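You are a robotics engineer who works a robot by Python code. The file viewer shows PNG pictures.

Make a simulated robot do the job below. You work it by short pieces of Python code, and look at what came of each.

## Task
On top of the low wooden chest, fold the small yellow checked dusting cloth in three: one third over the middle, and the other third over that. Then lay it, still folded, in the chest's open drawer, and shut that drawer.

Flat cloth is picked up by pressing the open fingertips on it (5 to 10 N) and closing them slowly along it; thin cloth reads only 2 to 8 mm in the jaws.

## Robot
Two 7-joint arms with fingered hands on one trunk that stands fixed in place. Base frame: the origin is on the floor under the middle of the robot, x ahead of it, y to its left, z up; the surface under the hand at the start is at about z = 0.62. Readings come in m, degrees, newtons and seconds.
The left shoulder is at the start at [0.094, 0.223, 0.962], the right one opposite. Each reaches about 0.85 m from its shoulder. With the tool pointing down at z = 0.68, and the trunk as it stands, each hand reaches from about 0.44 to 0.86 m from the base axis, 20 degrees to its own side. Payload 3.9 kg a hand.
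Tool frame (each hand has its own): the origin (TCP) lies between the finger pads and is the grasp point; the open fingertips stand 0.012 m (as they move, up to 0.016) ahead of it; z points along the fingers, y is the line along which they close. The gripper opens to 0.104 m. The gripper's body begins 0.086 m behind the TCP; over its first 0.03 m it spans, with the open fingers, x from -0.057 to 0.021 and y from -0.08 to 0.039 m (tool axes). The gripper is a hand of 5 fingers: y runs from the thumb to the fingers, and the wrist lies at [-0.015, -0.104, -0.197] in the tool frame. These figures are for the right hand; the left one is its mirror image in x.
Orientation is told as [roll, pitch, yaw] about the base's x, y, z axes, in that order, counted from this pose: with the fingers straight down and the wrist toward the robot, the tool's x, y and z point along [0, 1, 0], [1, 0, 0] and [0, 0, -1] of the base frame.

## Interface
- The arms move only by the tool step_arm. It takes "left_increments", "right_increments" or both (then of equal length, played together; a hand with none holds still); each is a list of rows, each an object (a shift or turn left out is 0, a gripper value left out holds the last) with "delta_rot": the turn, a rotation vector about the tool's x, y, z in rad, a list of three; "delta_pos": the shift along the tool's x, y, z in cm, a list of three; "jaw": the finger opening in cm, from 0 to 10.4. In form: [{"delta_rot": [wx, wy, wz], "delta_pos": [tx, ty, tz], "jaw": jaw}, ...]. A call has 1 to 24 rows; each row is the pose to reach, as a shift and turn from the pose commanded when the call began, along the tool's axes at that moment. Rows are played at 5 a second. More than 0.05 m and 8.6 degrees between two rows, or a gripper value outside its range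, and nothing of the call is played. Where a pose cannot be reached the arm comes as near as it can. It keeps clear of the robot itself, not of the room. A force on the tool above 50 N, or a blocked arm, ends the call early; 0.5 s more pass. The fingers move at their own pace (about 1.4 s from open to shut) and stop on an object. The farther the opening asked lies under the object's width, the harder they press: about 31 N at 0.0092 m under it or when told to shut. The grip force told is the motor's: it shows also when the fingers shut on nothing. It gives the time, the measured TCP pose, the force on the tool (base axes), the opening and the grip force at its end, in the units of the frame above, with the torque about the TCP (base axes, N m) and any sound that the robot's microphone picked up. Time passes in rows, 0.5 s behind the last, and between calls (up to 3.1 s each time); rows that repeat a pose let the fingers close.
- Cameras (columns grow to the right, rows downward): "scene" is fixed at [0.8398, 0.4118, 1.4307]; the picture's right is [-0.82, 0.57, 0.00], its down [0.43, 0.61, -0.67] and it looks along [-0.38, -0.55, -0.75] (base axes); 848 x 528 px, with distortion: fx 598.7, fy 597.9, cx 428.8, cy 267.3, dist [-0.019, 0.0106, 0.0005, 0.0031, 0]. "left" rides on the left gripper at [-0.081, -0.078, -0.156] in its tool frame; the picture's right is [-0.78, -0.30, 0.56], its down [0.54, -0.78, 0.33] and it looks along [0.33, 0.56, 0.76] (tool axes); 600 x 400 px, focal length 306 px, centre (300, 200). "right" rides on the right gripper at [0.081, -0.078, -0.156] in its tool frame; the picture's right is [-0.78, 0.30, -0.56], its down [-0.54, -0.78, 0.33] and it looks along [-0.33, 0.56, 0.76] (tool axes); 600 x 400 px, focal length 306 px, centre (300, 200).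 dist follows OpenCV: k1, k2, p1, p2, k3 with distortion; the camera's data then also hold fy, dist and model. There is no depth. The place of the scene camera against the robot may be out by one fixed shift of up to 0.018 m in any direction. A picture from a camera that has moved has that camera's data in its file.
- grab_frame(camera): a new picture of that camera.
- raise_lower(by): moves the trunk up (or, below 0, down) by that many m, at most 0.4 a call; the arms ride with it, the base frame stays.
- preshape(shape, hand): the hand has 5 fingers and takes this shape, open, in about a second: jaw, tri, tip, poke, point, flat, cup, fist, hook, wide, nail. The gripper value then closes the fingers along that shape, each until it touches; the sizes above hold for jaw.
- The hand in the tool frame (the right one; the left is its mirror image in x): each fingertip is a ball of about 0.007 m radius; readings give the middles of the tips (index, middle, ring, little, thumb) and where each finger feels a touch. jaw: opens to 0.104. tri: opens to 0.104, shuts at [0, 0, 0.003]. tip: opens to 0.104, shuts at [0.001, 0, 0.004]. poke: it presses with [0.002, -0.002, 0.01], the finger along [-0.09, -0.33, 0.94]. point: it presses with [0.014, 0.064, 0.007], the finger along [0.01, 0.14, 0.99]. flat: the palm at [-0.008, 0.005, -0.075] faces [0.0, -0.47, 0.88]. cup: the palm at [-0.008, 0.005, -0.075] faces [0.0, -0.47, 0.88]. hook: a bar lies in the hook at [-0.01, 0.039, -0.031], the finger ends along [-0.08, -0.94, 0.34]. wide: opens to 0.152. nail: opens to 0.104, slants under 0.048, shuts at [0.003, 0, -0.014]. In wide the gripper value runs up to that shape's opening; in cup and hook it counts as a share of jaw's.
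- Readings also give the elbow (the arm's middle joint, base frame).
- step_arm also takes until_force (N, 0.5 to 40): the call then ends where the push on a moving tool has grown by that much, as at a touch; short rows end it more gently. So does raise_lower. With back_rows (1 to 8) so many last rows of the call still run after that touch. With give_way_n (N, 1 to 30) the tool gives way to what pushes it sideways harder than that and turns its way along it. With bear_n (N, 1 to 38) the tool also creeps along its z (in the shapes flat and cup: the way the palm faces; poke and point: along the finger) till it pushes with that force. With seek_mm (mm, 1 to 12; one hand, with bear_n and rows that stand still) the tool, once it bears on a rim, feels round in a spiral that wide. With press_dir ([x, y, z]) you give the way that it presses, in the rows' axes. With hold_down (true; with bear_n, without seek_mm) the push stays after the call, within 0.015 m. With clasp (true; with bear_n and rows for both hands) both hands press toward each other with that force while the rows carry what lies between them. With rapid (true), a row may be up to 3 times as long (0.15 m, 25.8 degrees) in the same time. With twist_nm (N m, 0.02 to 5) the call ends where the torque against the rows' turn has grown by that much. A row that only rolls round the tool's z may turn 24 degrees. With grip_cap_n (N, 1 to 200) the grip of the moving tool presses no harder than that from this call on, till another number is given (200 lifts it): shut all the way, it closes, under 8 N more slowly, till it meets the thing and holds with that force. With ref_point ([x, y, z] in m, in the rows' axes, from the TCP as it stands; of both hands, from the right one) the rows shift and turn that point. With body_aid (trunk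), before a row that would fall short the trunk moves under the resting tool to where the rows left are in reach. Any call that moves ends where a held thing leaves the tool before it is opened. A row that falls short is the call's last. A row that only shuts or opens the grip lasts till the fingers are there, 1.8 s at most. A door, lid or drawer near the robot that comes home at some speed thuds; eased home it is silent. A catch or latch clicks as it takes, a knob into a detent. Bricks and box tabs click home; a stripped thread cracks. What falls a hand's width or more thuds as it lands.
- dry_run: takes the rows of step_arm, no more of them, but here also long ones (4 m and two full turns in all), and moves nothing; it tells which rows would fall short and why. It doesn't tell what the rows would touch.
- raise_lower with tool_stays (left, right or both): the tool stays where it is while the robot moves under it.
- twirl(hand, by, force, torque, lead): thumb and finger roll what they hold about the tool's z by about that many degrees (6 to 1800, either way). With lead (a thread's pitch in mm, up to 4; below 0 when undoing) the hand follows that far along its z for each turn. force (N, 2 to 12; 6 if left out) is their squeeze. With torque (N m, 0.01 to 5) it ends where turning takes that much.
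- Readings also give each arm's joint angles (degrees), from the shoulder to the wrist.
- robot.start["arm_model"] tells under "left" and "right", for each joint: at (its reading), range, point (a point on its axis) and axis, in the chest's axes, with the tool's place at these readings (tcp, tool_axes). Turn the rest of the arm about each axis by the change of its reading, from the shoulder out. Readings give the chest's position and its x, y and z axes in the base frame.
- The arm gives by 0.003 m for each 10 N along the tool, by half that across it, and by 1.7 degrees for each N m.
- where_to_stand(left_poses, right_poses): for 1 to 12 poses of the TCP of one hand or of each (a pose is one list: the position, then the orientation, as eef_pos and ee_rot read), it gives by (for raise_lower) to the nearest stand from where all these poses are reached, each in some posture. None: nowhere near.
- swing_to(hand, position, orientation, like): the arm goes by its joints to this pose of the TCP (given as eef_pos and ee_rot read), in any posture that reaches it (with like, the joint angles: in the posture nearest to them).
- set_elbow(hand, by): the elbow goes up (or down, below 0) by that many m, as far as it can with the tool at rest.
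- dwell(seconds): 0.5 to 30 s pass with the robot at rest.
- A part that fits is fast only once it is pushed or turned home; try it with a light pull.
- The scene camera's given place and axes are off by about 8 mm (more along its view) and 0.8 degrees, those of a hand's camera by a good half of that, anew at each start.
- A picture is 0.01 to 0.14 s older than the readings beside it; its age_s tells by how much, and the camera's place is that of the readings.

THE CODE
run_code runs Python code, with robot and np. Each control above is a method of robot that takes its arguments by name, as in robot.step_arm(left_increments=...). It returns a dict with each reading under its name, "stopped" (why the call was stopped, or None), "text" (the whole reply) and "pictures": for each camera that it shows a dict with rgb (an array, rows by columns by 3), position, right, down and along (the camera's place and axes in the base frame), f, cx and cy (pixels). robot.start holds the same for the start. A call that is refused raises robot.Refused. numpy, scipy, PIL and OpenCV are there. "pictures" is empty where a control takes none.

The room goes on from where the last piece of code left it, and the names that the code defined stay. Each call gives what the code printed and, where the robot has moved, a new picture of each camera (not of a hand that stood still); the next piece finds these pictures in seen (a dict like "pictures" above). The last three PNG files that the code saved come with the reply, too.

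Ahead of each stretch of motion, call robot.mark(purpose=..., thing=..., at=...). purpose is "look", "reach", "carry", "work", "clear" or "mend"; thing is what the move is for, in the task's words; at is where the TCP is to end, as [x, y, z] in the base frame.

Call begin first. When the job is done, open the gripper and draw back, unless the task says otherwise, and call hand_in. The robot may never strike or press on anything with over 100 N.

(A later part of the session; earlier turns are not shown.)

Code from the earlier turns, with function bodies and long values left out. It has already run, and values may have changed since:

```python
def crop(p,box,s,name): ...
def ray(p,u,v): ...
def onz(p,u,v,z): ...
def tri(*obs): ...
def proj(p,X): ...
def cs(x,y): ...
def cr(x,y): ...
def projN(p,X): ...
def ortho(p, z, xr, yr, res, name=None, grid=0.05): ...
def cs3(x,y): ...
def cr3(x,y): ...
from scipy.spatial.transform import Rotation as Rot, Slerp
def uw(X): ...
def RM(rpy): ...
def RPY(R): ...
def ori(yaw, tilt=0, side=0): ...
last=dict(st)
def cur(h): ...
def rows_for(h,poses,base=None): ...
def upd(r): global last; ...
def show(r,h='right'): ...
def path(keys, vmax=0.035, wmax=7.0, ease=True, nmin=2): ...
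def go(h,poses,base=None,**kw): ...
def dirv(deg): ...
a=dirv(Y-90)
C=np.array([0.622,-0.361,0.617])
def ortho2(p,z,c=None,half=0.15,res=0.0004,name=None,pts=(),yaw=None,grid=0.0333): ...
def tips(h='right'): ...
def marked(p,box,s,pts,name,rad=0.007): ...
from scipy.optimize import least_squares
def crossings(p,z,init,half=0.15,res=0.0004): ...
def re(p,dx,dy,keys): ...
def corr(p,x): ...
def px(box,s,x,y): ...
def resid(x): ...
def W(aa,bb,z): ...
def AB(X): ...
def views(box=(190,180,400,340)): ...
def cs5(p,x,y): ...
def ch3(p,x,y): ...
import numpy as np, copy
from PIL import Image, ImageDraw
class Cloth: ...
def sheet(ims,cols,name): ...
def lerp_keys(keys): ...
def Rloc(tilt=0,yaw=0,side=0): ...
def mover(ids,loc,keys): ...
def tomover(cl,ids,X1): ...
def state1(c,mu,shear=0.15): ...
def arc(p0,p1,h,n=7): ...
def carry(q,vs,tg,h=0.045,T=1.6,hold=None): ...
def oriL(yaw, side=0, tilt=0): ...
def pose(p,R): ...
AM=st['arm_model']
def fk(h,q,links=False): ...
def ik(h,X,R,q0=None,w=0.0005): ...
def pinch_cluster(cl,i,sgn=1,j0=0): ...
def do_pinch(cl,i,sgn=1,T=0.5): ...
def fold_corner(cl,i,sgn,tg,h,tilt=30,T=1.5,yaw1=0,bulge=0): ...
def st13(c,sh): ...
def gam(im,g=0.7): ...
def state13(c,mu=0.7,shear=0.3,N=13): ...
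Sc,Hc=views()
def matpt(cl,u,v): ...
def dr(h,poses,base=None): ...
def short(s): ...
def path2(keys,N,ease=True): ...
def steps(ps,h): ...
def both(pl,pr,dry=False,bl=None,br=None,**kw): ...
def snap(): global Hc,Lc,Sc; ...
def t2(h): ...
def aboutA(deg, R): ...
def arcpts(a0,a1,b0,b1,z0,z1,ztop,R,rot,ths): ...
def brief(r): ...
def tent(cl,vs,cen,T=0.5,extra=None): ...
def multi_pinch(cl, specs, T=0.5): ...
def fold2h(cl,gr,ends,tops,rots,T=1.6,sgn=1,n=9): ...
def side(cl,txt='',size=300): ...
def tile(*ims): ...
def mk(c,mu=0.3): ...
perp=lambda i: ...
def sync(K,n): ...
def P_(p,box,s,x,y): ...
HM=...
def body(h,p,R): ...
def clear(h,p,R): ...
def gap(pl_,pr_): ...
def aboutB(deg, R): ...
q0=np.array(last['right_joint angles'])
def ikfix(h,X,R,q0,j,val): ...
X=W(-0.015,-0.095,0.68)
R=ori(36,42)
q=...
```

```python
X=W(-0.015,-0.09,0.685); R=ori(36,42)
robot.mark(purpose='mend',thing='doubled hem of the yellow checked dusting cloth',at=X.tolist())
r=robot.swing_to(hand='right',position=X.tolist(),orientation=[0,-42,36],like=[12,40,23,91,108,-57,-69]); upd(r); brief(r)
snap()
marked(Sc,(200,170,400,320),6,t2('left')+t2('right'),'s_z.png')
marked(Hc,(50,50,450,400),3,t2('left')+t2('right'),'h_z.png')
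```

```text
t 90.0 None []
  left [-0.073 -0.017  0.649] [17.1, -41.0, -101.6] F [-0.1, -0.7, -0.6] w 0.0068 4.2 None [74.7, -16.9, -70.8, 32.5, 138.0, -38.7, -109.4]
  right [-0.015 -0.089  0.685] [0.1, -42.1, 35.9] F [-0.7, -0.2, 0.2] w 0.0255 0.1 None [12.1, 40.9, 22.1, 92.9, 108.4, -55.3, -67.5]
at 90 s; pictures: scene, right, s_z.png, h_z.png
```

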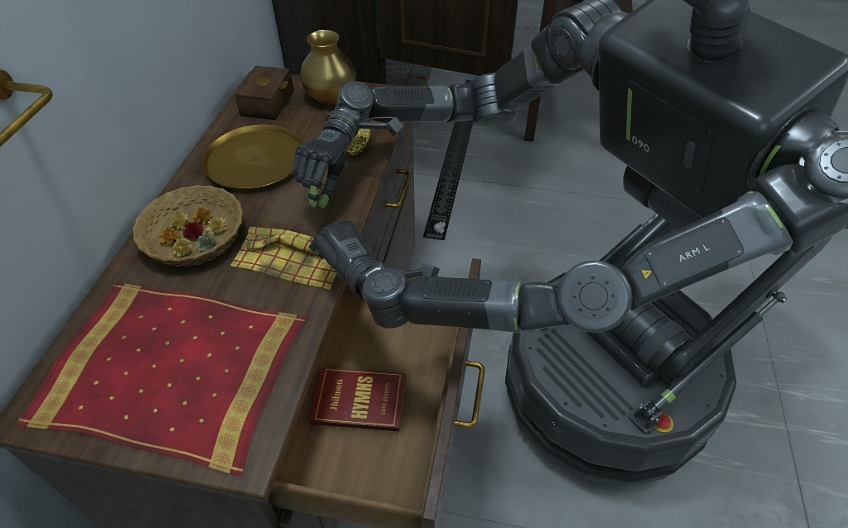

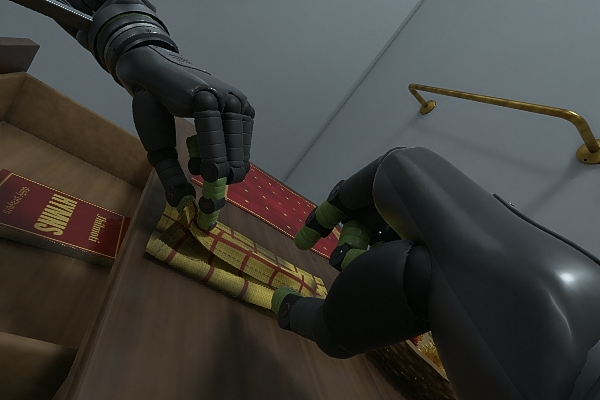

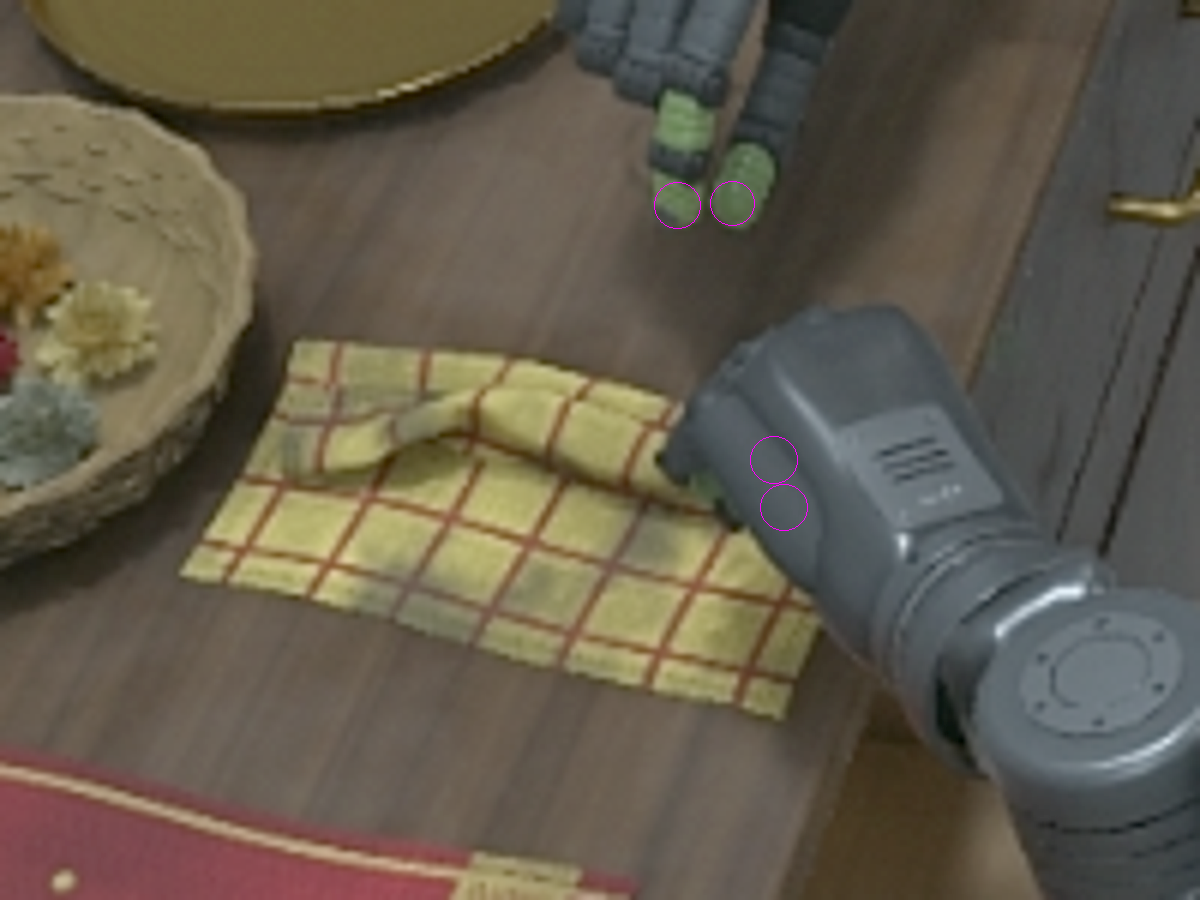

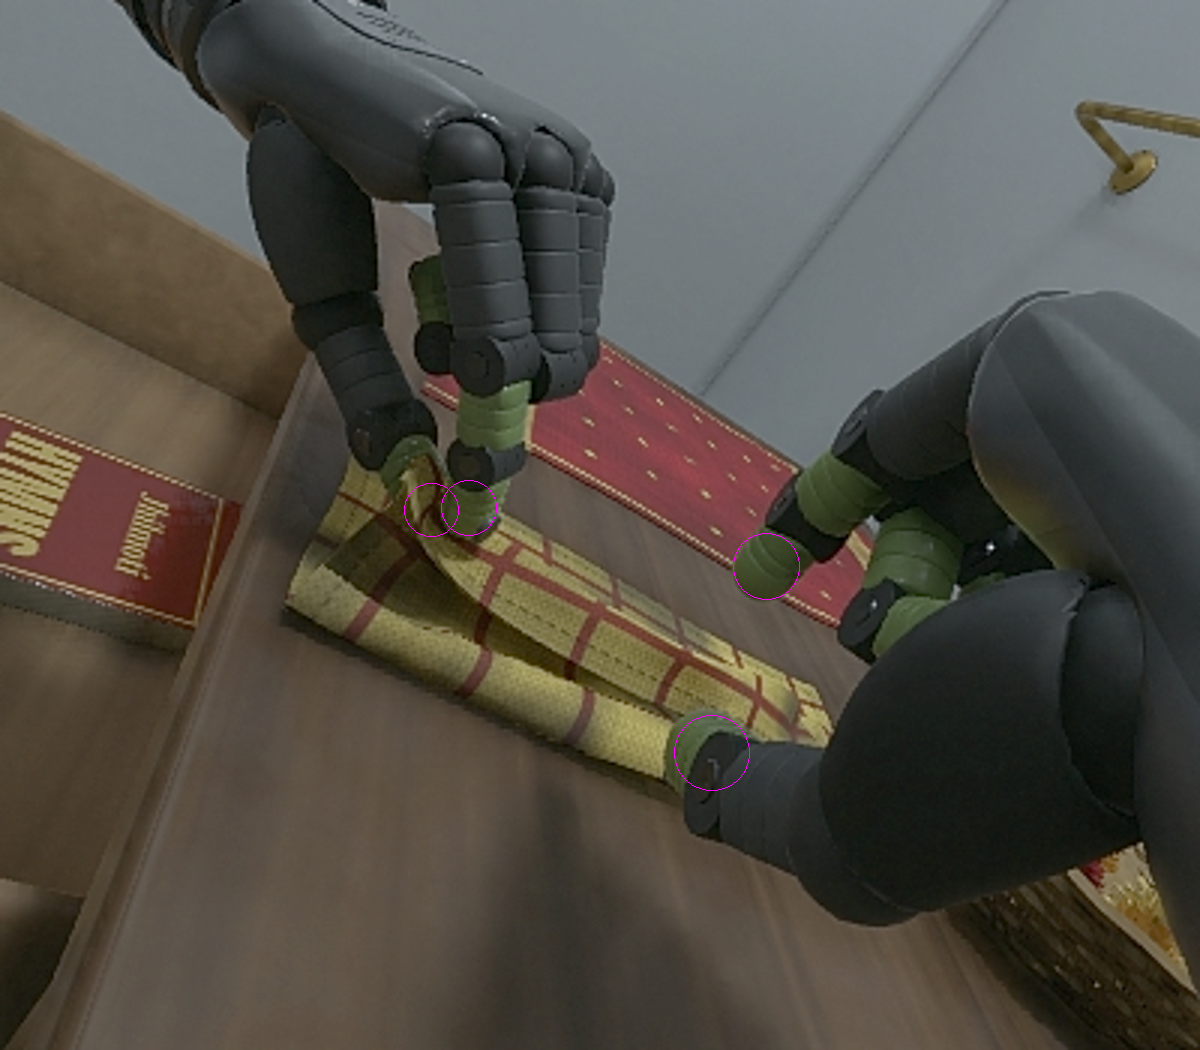

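```python
Hc_low=Hc
marked(Hc,(130,180,340,330),6,t2('left')+t2('right'),'h_z.png')
```

```text
at 90 s; pictures: h_z.png
```

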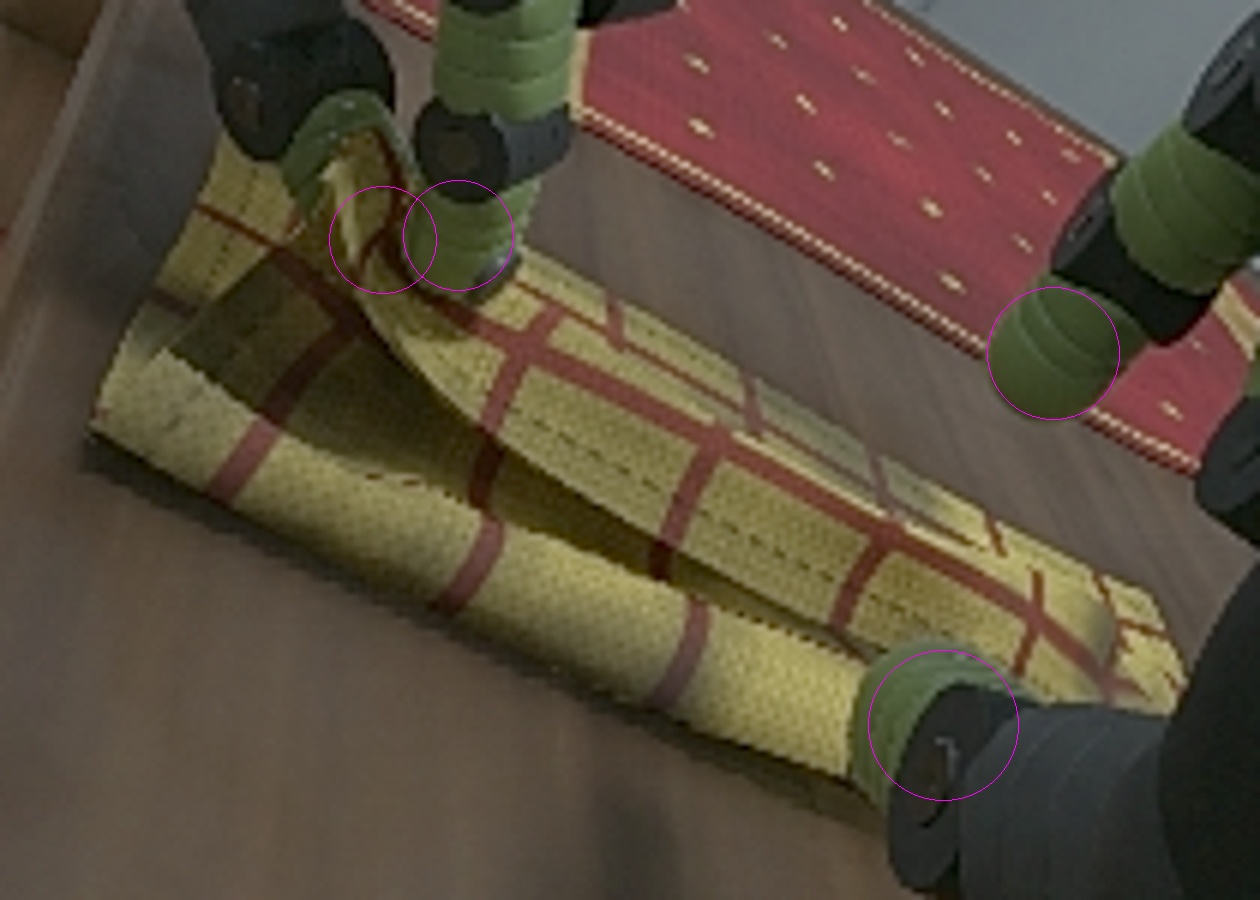

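```python
box=(130,180,340,330)
for xy in [(92,430),(222,497),(445,607),(660,705),(850,780)]:
    print(xy,[AB(onz(*P_(Hc,box,6,*xy),z)) for z in (0.623,0.627)])
def ona(p,u,v,av):
    o,d=ray(p,u,v); return o+d*(av-(o-np.r_[C[:2],0])@a)/(d@a)
print('cam',AB(Hc['position']))
for xy,avs in [((490,432),(-0.062,-0.056)),((667,545),(-0.034,-0.028)),((838,625),(-0.006,0.0)),((1018,672),(0.022,0.028)),((527,350),(-0.062,-0.056)),((712,445),(-0.034,-0.028)),((885,530),(-0.006,0)),((1035,612),(0.022,0.028)),((490,520),(-0.056,-0.05)),((700,597),(-0.028,-0.022))]:
    print(xy,[AB(ona(*P_(Hc,box,6,*xy),v)) for v in avs])
print([AB(x) for x in t2('left')],[AB(x) for x in t2('right')])
```

```text
(92, 430) [array([-0.091, -0.054,  0.623]), array([-0.091, -0.06 ,  0.627])]
(222, 497) [array([-0.075, -0.054,  0.623]), array([-0.076, -0.06 ,  0.627])]
(445, 607) [array([-0.047, -0.053,  0.623]), array([-0.048, -0.059,  0.627])]
(660, 705) [array([-0.017, -0.05 ,  0.623]), array([-0.019, -0.056,  0.627])]
(850, 780) [array([ 0.012, -0.045,  0.623]), array([ 0.009, -0.051,  0.627])]
cam [-0.092 -0.245  0.749]
(490, 432) [array([-0.062, -0.087,  0.664]), array([-0.056, -0.056,  0.647])]
(667, 545) [array([-0.034, -0.064,  0.65 ]), array([-0.028, -0.046,  0.64 ])]
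(838, 625) [array([-0.006, -0.051,  0.645]), array([ 0.   , -0.038,  0.638])]
(1018, 672) [array([ 0.022, -0.043,  0.648]), array([ 0.028, -0.033,  0.642])]
(527, 350) [array([-0.062, -0.077,  0.668]), array([-0.056, -0.044,  0.652])]
(712, 445) [array([-0.034, -0.054,  0.659]), array([-0.028, -0.035,  0.649])]
(885, 530) [array([-0.006, -0.044,  0.656]), array([ 0.   , -0.03 ,  0.649])]
(1035, 612) [array([ 0.022, -0.036,  0.653]), array([ 0.028, -0.025,  0.648])]
(490, 520) [array([-0.056, -0.083,  0.654]), array([-0.05 , -0.057,  0.638])]
(700, 597) [array([-0.028, -0.067,  0.648]), array([-0.022, -0.05 ,  0.639])]
[array([-0.068, -0.022,  0.651]), array([-0.074, -0.014,  0.641])] [array([-0.016, -0.072,  0.696]), array([-0.014, -0.103,  0.669])]
at 90 s; pictures: none, as the robot has not moved
```

```python
pL,RL=cur('left')
tgt=W(-0.070,-0.028,0.692)
ps=path2([(pL,RL,0),(tgt,RL,0)],6); ps=[(p,R) for p,R,j in ps]
print(dr('left',ps)); print(gap(ps[-1],cur('right')))
robot.mark(purpose='mend',thing='doubled hem of the yellow checked dusting cloth',at=tgt.tolist())
r=go('left',ps); brief(r)
snap()
marked(Sc,(200,170,400,320),6,t2('left')+t2('right'),'s_z.png')
marked(Hc,(130,130,370,330),5,t2('left')+t2('right'),'h_z.png')
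marked(Lc,(240,170,420,400),5,t2('left')+t2('right'),'l_z.png')
```

```text
every row is in reach | 
(0.052, 'idx dip', 'idx dip')
t 91.6 None []
  left [-0.07  -0.028  0.692] [17.2, -41.0, -101.6] F [-0.2, -0.4, 0.7] w 0.0068 4.8 None [78.0, -13.2, -74.2, 44.0, 134.5, -32.6, -98.0]
  right [-0.014 -0.089  0.686] [0.1, -42.1, 35.9] F [0.0, 0.3, -0.5] w 0.0255 0.0 None [12.1, 41.0, 22.2, 92.9, 108.4, -55.3, -67.6]
at 92 s; pictures: scene, left, s_z.png, h_z.png, l_z.png
```

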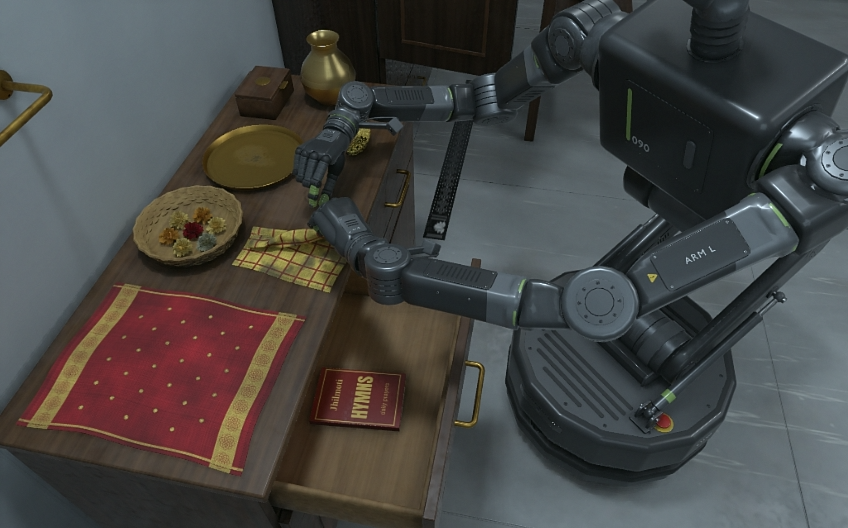

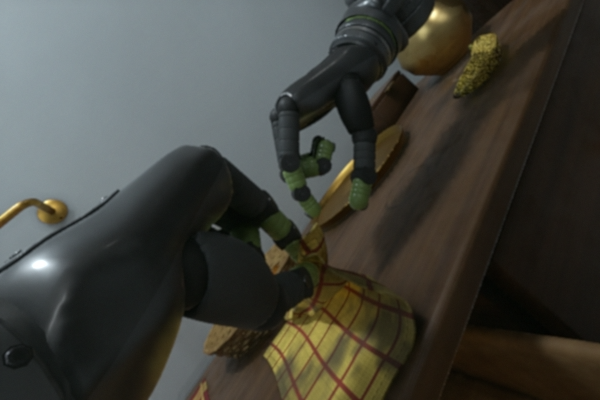

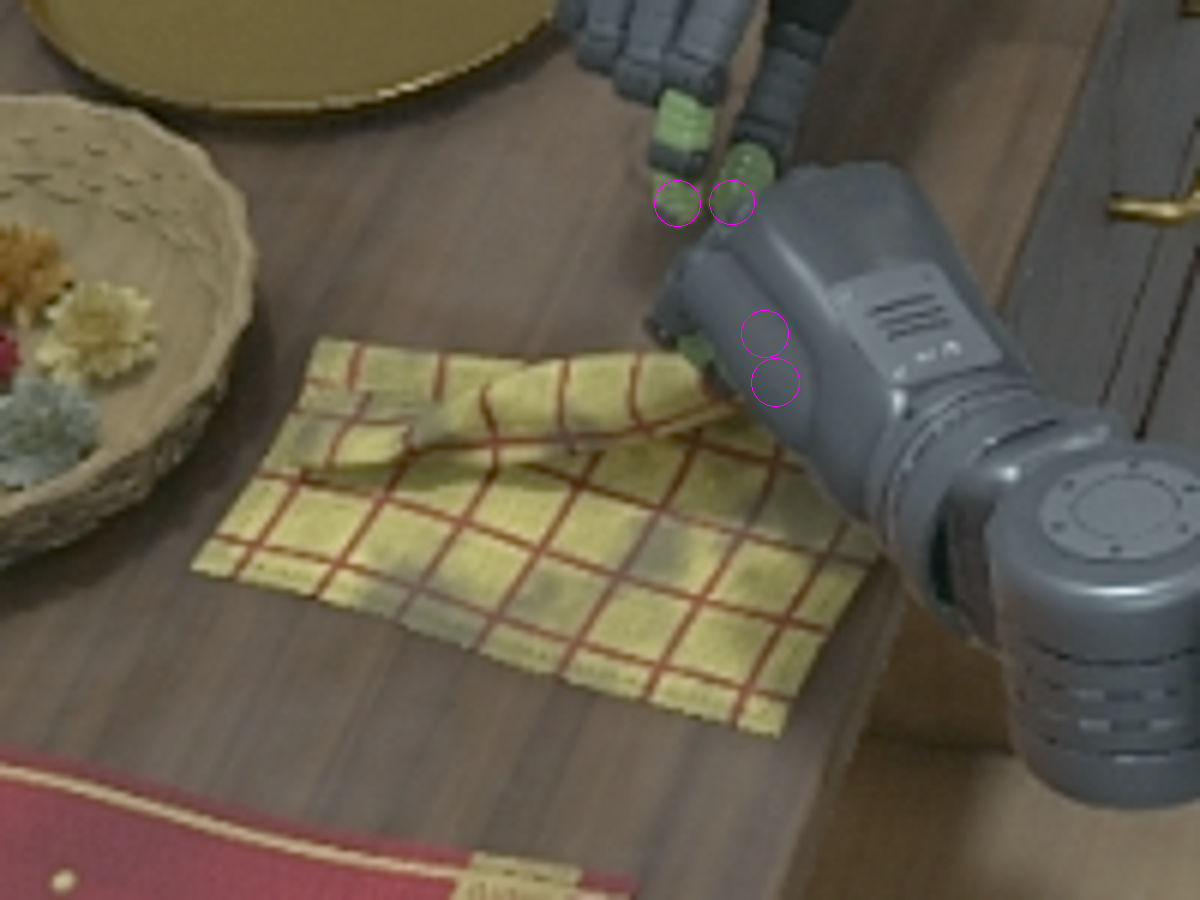

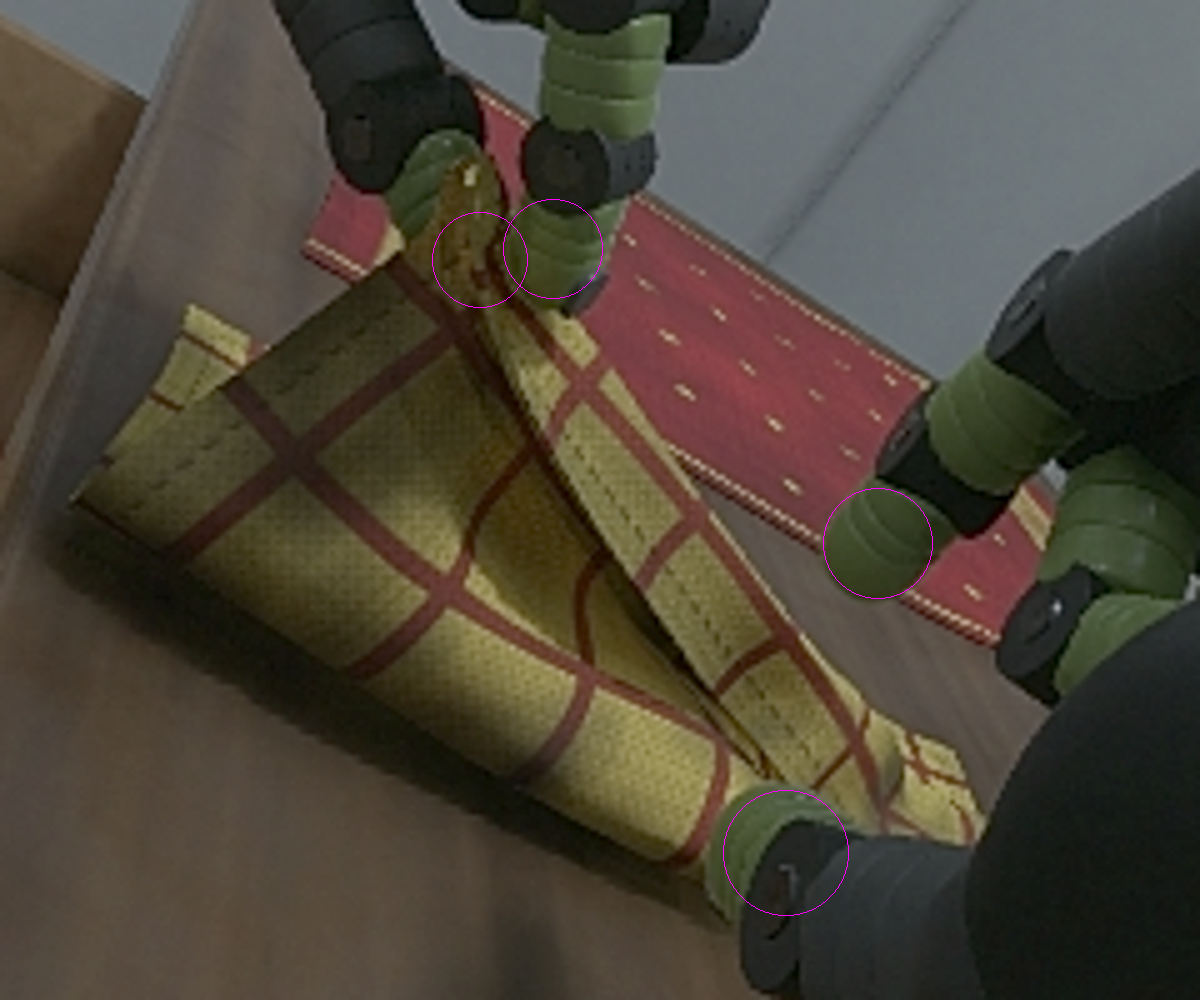

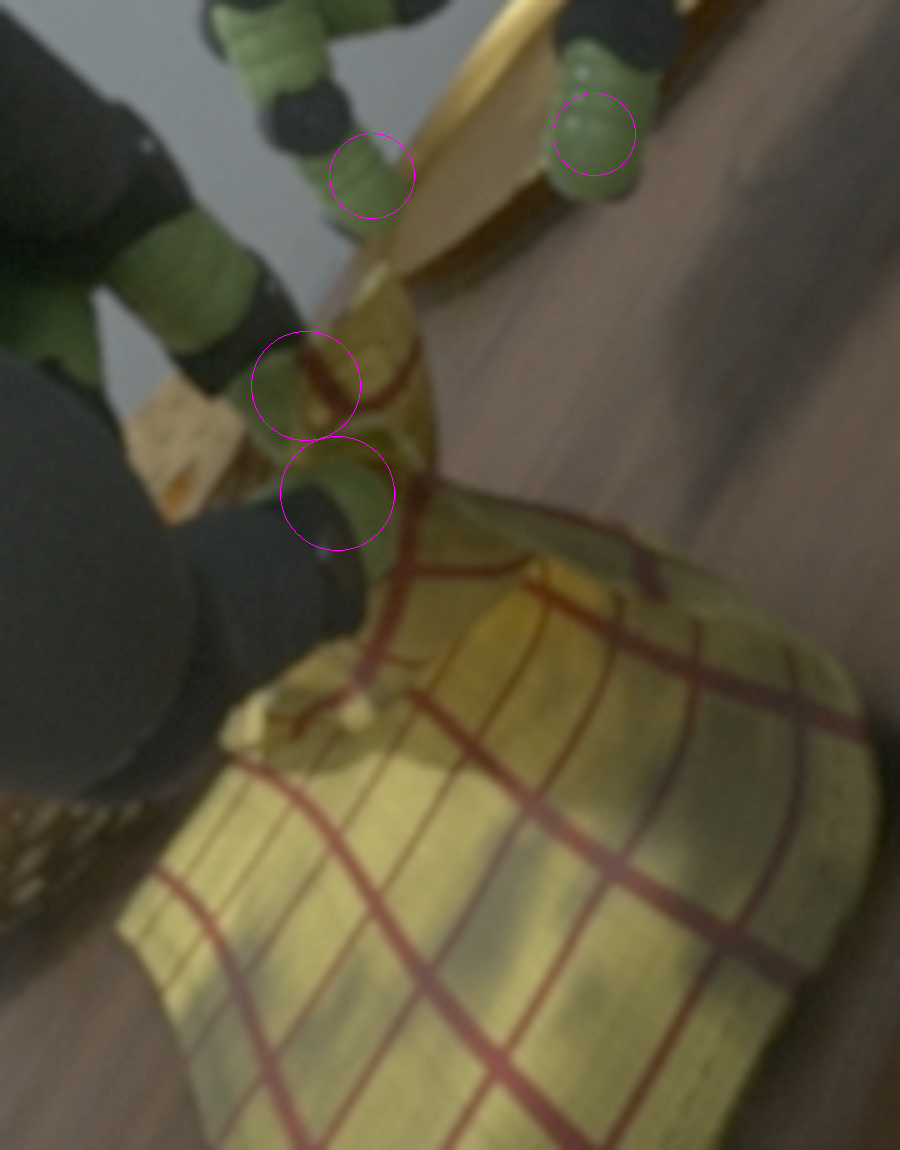

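```python
bh=(130,130,370,330); bs=(200,170,400,320)
H1=[(495,275),(587,378),(695,515),(787,640),(858,735)]   # s=.0143 crossings
H0=[None,(545,440),(640,590),(718,695),(815,790)]
S1=[None,None,(637,352),(568,358),(485,392)]
for k in range(2,5):
    X,e=tri(P_(Hc,bh,5,*H1[k]),P_(Sc,bs,6,*S1[k])); print(k,AB(X),e)
# chain along rays
def along_ray(p,u,v,X0,L):
    o,d=ray(p,u,v); t0=(X0-o)@d; q=o+t0*d; h=L*L-np.sum((q-X0)**2)
    return (q+d*np.sqrt(max(h,0)),q-d*np.sqrt(max(h,0)),h)
o,d=ray(*P_(Hc,bh,5,*H1[0])); X=o+d*((cur('left')[0]-o)@d); print('pinch',AB(X))
for k in range(1,5):
    s=along_ray(*P_(Hc,bh,5,*H1[k]),X,0.0283); X=s[0]; e=along_ray(*P_(Hc,bh,5,*H0[k]),X,0.0143)
    print(k,AB(s[0]),AB(s[1]),' edge',AB(e[0]),AB(e[1]),'scene px',((proj(Sc,X)+.5-np.array(bs[:2]))*6).round())
marked(Sc,(235,210,335,280),12,[],'s_z.png')
```

```text
2 [-0.022 -0.03   0.672] [0.0019, 0.0019]
3 [ 0.003 -0.029  0.662] [0.0016, 0.0016]
4 [ 0.029 -0.018  0.648] [0.0008, 0.0008]
pinch [-0.07  -0.03   0.686]
1 [-0.047 -0.015  0.675] [-0.055 -0.053  0.688]  edge [-0.046 -0.012  0.662] [-0.049 -0.027  0.667] scene px [692. 401.]
2 [-0.021 -0.02   0.667] [-0.024 -0.031  0.671]  edge [-0.022 -0.025  0.654] [-0.022 -0.025  0.654] scene px [623. 388.]
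3 [ 0.006 -0.02   0.657] [-0.004 -0.043  0.667]  edge [ 0.001 -0.024  0.644] [ 0.001 -0.024  0.644] scene px [552. 389.]
4 [ 0.031 -0.013  0.646] [ 0.013 -0.047  0.661]  edge [ 0.032 -0.012  0.632] [ 0.026 -0.024  0.638] scene px [476. 407.]
at 92 s; pictures: s_z.png
```

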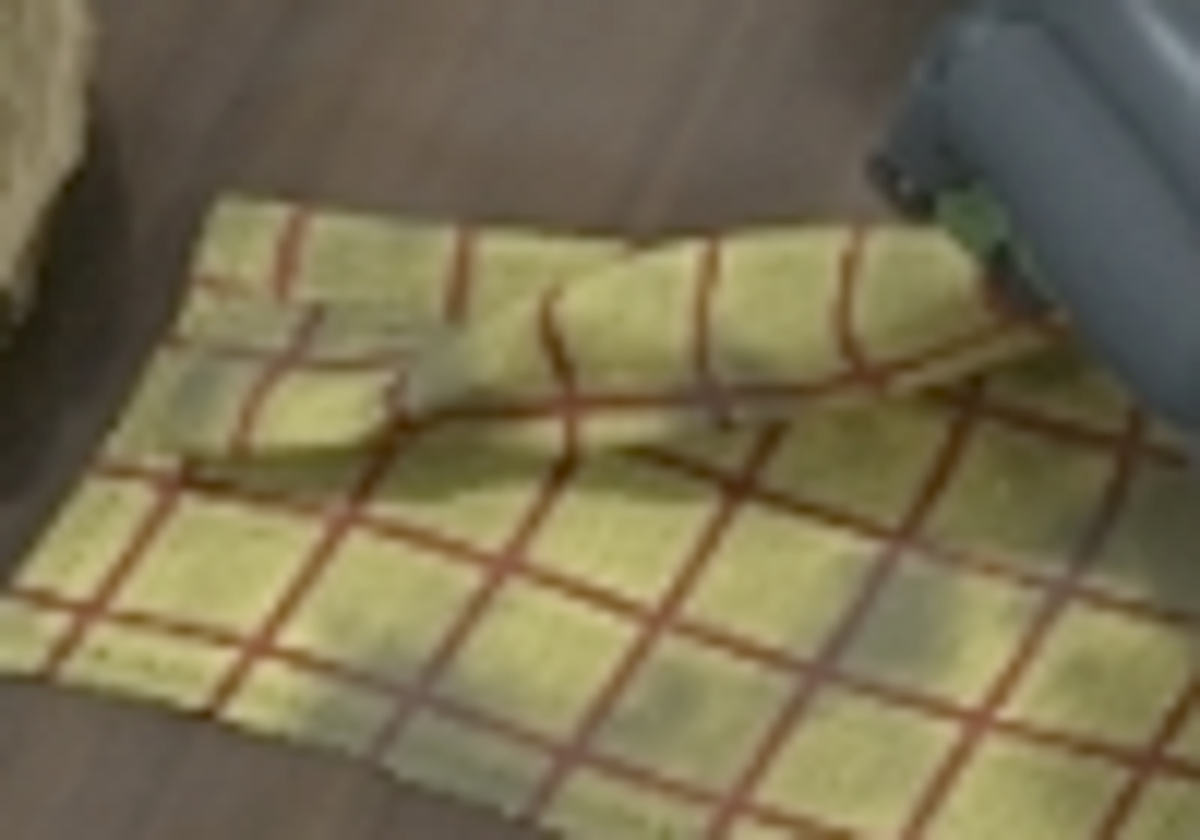

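```python
for nm,xy,avs in [('L0 s.071',(297,457),(-0.082,-0.078)),('L1 s.071',(450,595),(-0.053,-0.049)),('L2 s.071',(588,680),(-0.025,-0.021)),('L3 s.071',(722,745),(0.003,0.007)),('L2 valley',(580,600),(-0.025,-0.021)),('L2 top',(605,555),(-0.025,-0.021)),('L2 edge',(640,590),(-0.025,-0.021)),('L3 edge',(718,695),(-0.002,0.002)),('L1 edge',(545,440),(-0.052,-0.048)),('L2 fold',(520,785),(-0.025,-0.021)),('L3 fold',(675,862),(0.003,0.007))]:
    print(nm,[AB(ona(*P_(Hc,bh,5,*xy),v)) for v in avs])
for xy,av in [((860,380),-0.022),((710,400),0.004),((572,405),0.03),((400,425),0.056),((272,358),0.083),((240,450),0.083),((320,310),0.083),((400,375),0.056),((460,320),0.056)]:
    print(xy,AB(ona(*P_(Sc,(235,210,335,280),12,*xy),av)),AB(onz(*P_(Sc,(235,210,335,280),12,*xy),0.634)))
```

```text
L0 s.071 [array([-0.082, -0.097,  0.678]), array([-0.078, -0.039,  0.65 ])]
L1 s.071 [array([-0.053, -0.059,  0.654]), array([-0.049, -0.04 ,  0.644])]
L2 s.071 [array([-0.025, -0.043,  0.645]), array([-0.021, -0.031,  0.638])]
L3 s.071 [array([ 0.003, -0.033,  0.641]), array([ 0.007, -0.024,  0.637])]
L2 valley [array([-0.025, -0.013,  0.641]), array([-0.021,  0.001,  0.635])]
L2 top [array([-0.025, -0.008,  0.648]), array([-0.021,  0.006,  0.642])]
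L2 edge [array([-0.025, -0.035,  0.658]), array([-0.021, -0.023,  0.653])]
L3 edge [array([-0.002, -0.03 ,  0.647]), array([ 0.002, -0.021,  0.643])]
L1 edge [array([-0.052, -0.043,  0.673]), array([-0.048, -0.022,  0.666])]
L2 fold [array([-0.025, -0.048,  0.627]), array([-0.021, -0.036,  0.62 ])]
L3 fold [array([ 0.003, -0.047,  0.628]), array([ 0.007, -0.039,  0.622])]
(860, 380) [-0.022 -0.021  0.648] [-0.014 -0.033  0.634]
(710, 400) [ 0.004 -0.018  0.637] [ 0.006 -0.02   0.634]
(572, 405) [ 0.03  -0.017  0.627] [ 0.026 -0.012  0.634]
(400, 425) [ 0.056 -0.007  0.623] [0.048 0.002 0.634]
(272, 358) [ 0.083 -0.013  0.622] [ 0.075 -0.004  0.634]
(240, 450) [0.083 0.    0.614] [0.069 0.015 0.634]
(320, 310) [ 0.083 -0.026  0.62 ] [ 0.073 -0.016  0.634]
(400, 375) [ 0.056 -0.01   0.631] [ 0.054 -0.008  0.634]
(460, 320) [ 0.056 -0.027  0.627] [ 0.051 -0.022  0.634]
at 92 s; pictures: none, as the robot has not moved
```

```python
Rr=ori(36,43)
def tcp_for(tip,R,off): return np.array(tip)-R@np.array(off)
TH=[-0.0002,-0.0214,0.0027]
K=[cur('right')+(2.6,)]+[(tcp_for(W(*q),Rr,TH),Rr,2.6) for q in [(-0.024,-0.062,0.6555),(-0.025,-0.042,0.6505),(-0.025,-0.021,0.648)]]
ps=[(p,R) for p,R,j in path2(K,9)]
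print(dr('right',ps),gap(cur('left'),ps[-1]),clear('right',*ps[-1]))
robot.mark(purpose='mend',thing='doubled hem of the yellow checked dusting cloth',at=ps[-1][0].tolist())
r=go('right',ps); brief(r)
snap()
marked(Sc,(200,170,400,320),6,t2('left')+t2('right'),'s_z.png')
marked(Hc,(100,120,400,370),4,t2('left')+t2('right'),'h_z.png')
marked(Lc,(240,170,420,400),5,t2('left')+t2('right'),'l_z.png')
```

```text
every row is in reach |  (0.018, 'mid pip', 'idx mcp') [(0.032, 'top th ip'), (0.038, 'top th mcp')]
t 93.7 None []
  left [-0.07  -0.028  0.692] [17.1, -41.0, -101.6] F [1.6, -0.1, 0.0] w 0.0068 4.1 None [77.9, -13.3, -74.2, 44.0, 134.5, -32.6, -98.0]
  right [-0.026 -0.008  0.664] [-0.2, -42.6, 36.2] F [0.4, -0.5, -0.4] w 0.0255 0.0 None [23.4, 36.0, 10.0, 88.1, 101.2, -49.6, -67.0]
at 94 s; pictures: scene, right, s_z.png, h_z.png, l_z.png
```

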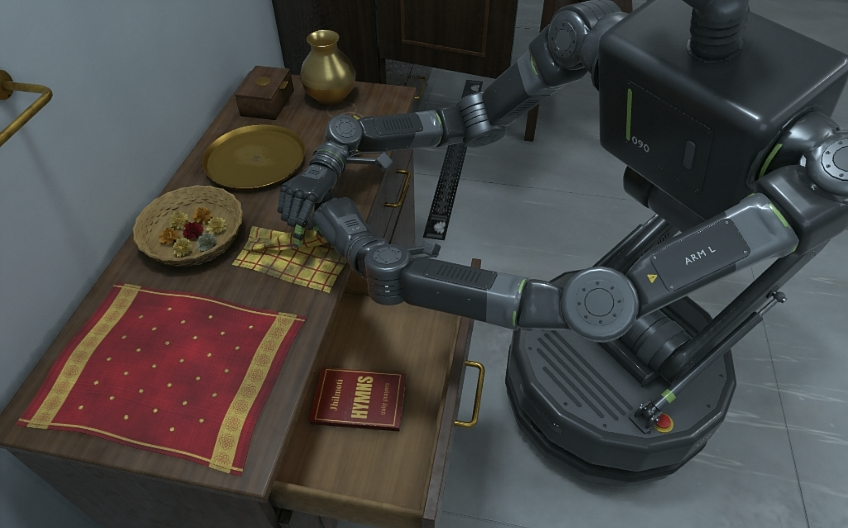

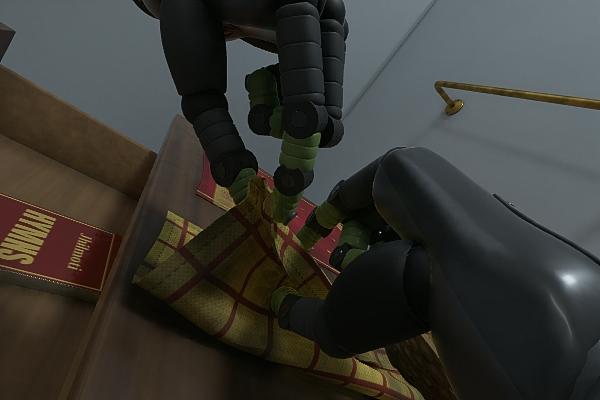

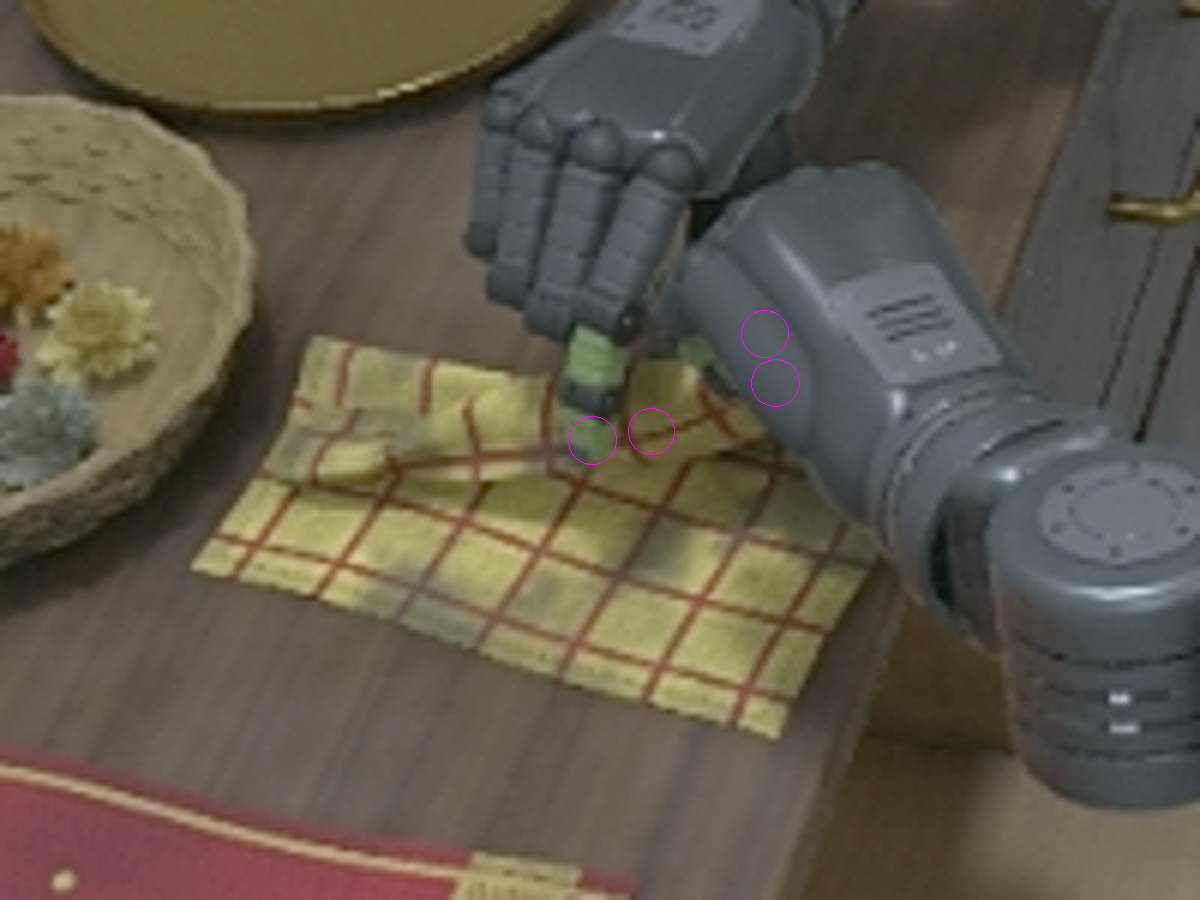

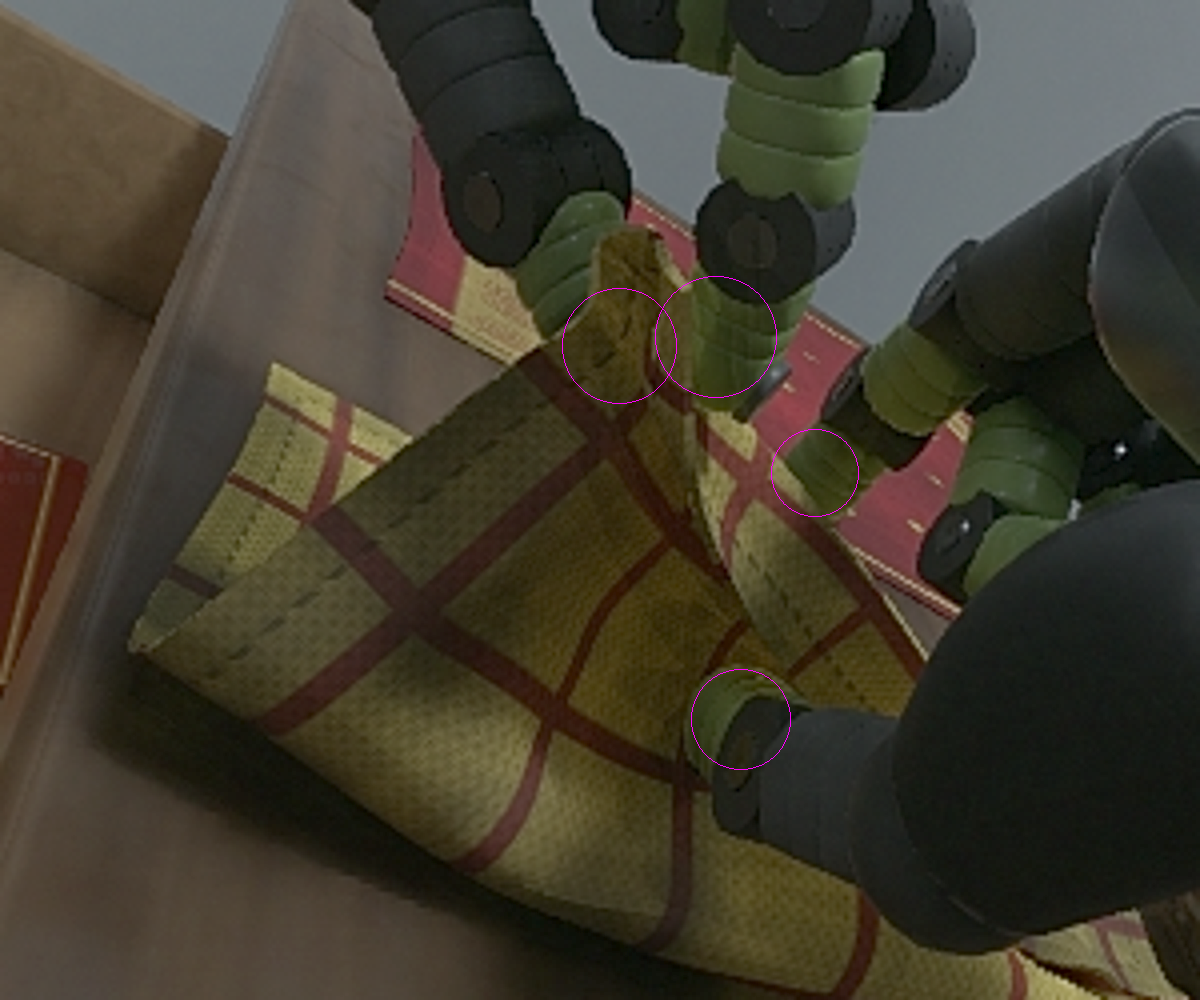

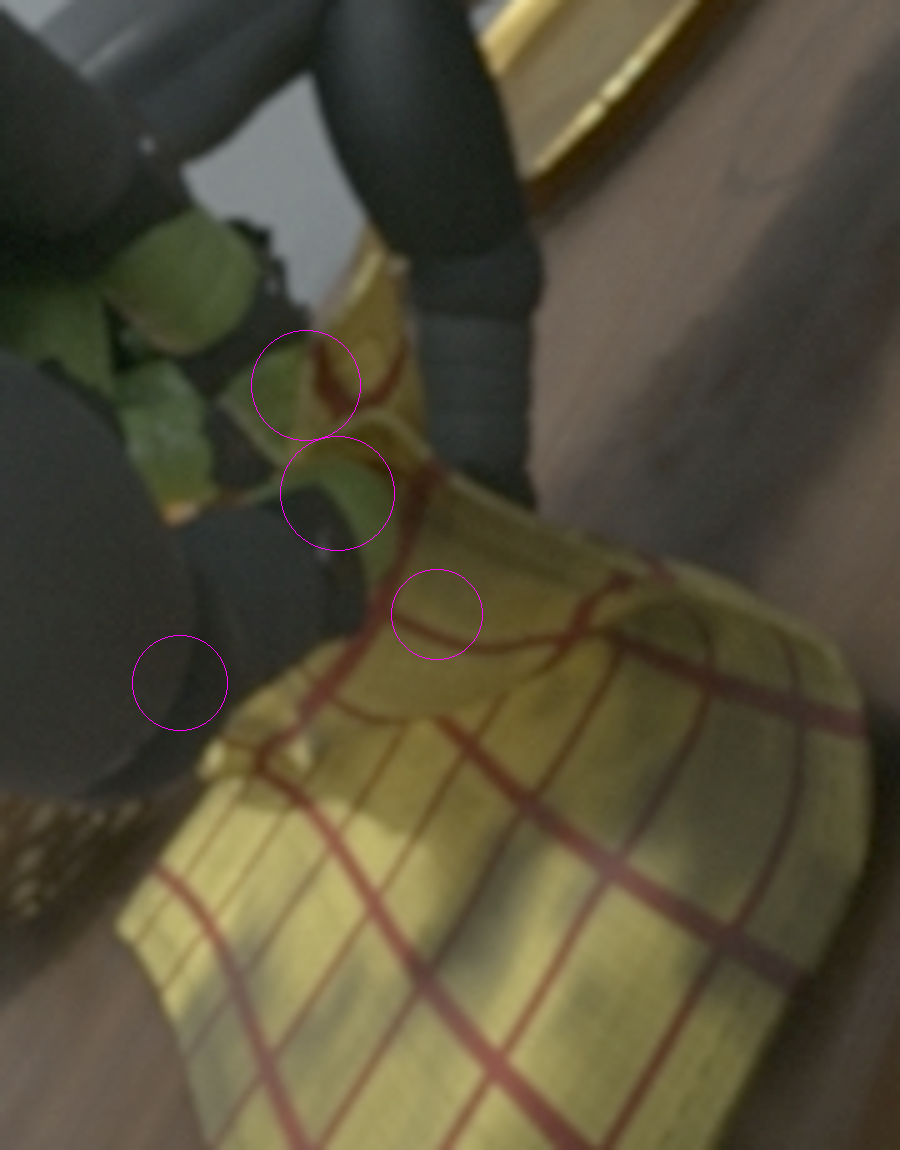

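```python
bh=(100,120,400,370)
print([AB(x) for x in t2('right')],AB(Hc['position']))
for nm,xy,avs in [('L2 edge',(790,678),(-0.028,-0.024,-0.02)),('L2 s14',(870,605),(-0.028,-0.024,-0.02)),('L1 edge',(727,570),(-0.054,-0.05,-0.046)),('L1 s14',(755,475),(-0.054,-0.05,-0.046)),('L2 s71',(685,778),(-0.028,-0.024,-0.02)),('L2 deep',(745,625),(-0.028,-0.024,-0.02))]:
    print(nm,[AB(ona(*P_(Hc,bh,4,*xy),v)) for v in avs])
X,e=tri(P_(Hc,bh,4,755,475),P_(Sc,bs,6,698,385)); print('L1 s14',AB(X),e)
marked(Sc,(235,210,335,280),12,t2('right'),'s_z.png')
marked(Hc,(230,210,370,340),8,[],'h_z.png')
```

```text
[array([-0.027,  0.009,  0.675]), array([-0.026, -0.022,  0.648])] [-0.103 -0.166  0.726]
L2 edge [array([-0.028, -0.03 ,  0.661]), array([-0.024, -0.022,  0.657]), array([-0.02 , -0.015,  0.654])]
L2 s14 [array([-0.028, -0.033,  0.676]), array([-0.024, -0.026,  0.674]), array([-0.02 , -0.019,  0.671])]
L1 edge [array([-0.054, -0.051,  0.678]), array([-0.05 , -0.042,  0.674]), array([-0.046, -0.033,  0.67 ])]
L1 s14 [array([-0.054, -0.04 ,  0.685]), array([-0.05 , -0.03 ,  0.682]), array([-0.046, -0.02 ,  0.678])]
L2 s71 [array([-0.028, -0.025,  0.638]), array([-0.024, -0.018,  0.633]), array([-0.02 , -0.01 ,  0.628])]
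L2 deep [array([-0.028, -0.009,  0.654]), array([-0.024, -0.   ,  0.65 ]), array([-0.02 ,  0.008,  0.646])]
L1 s14 [-0.047 -0.02   0.678] [0.0006, 0.0006]
at 94 s; pictures: s_z.png, h_z.png
```

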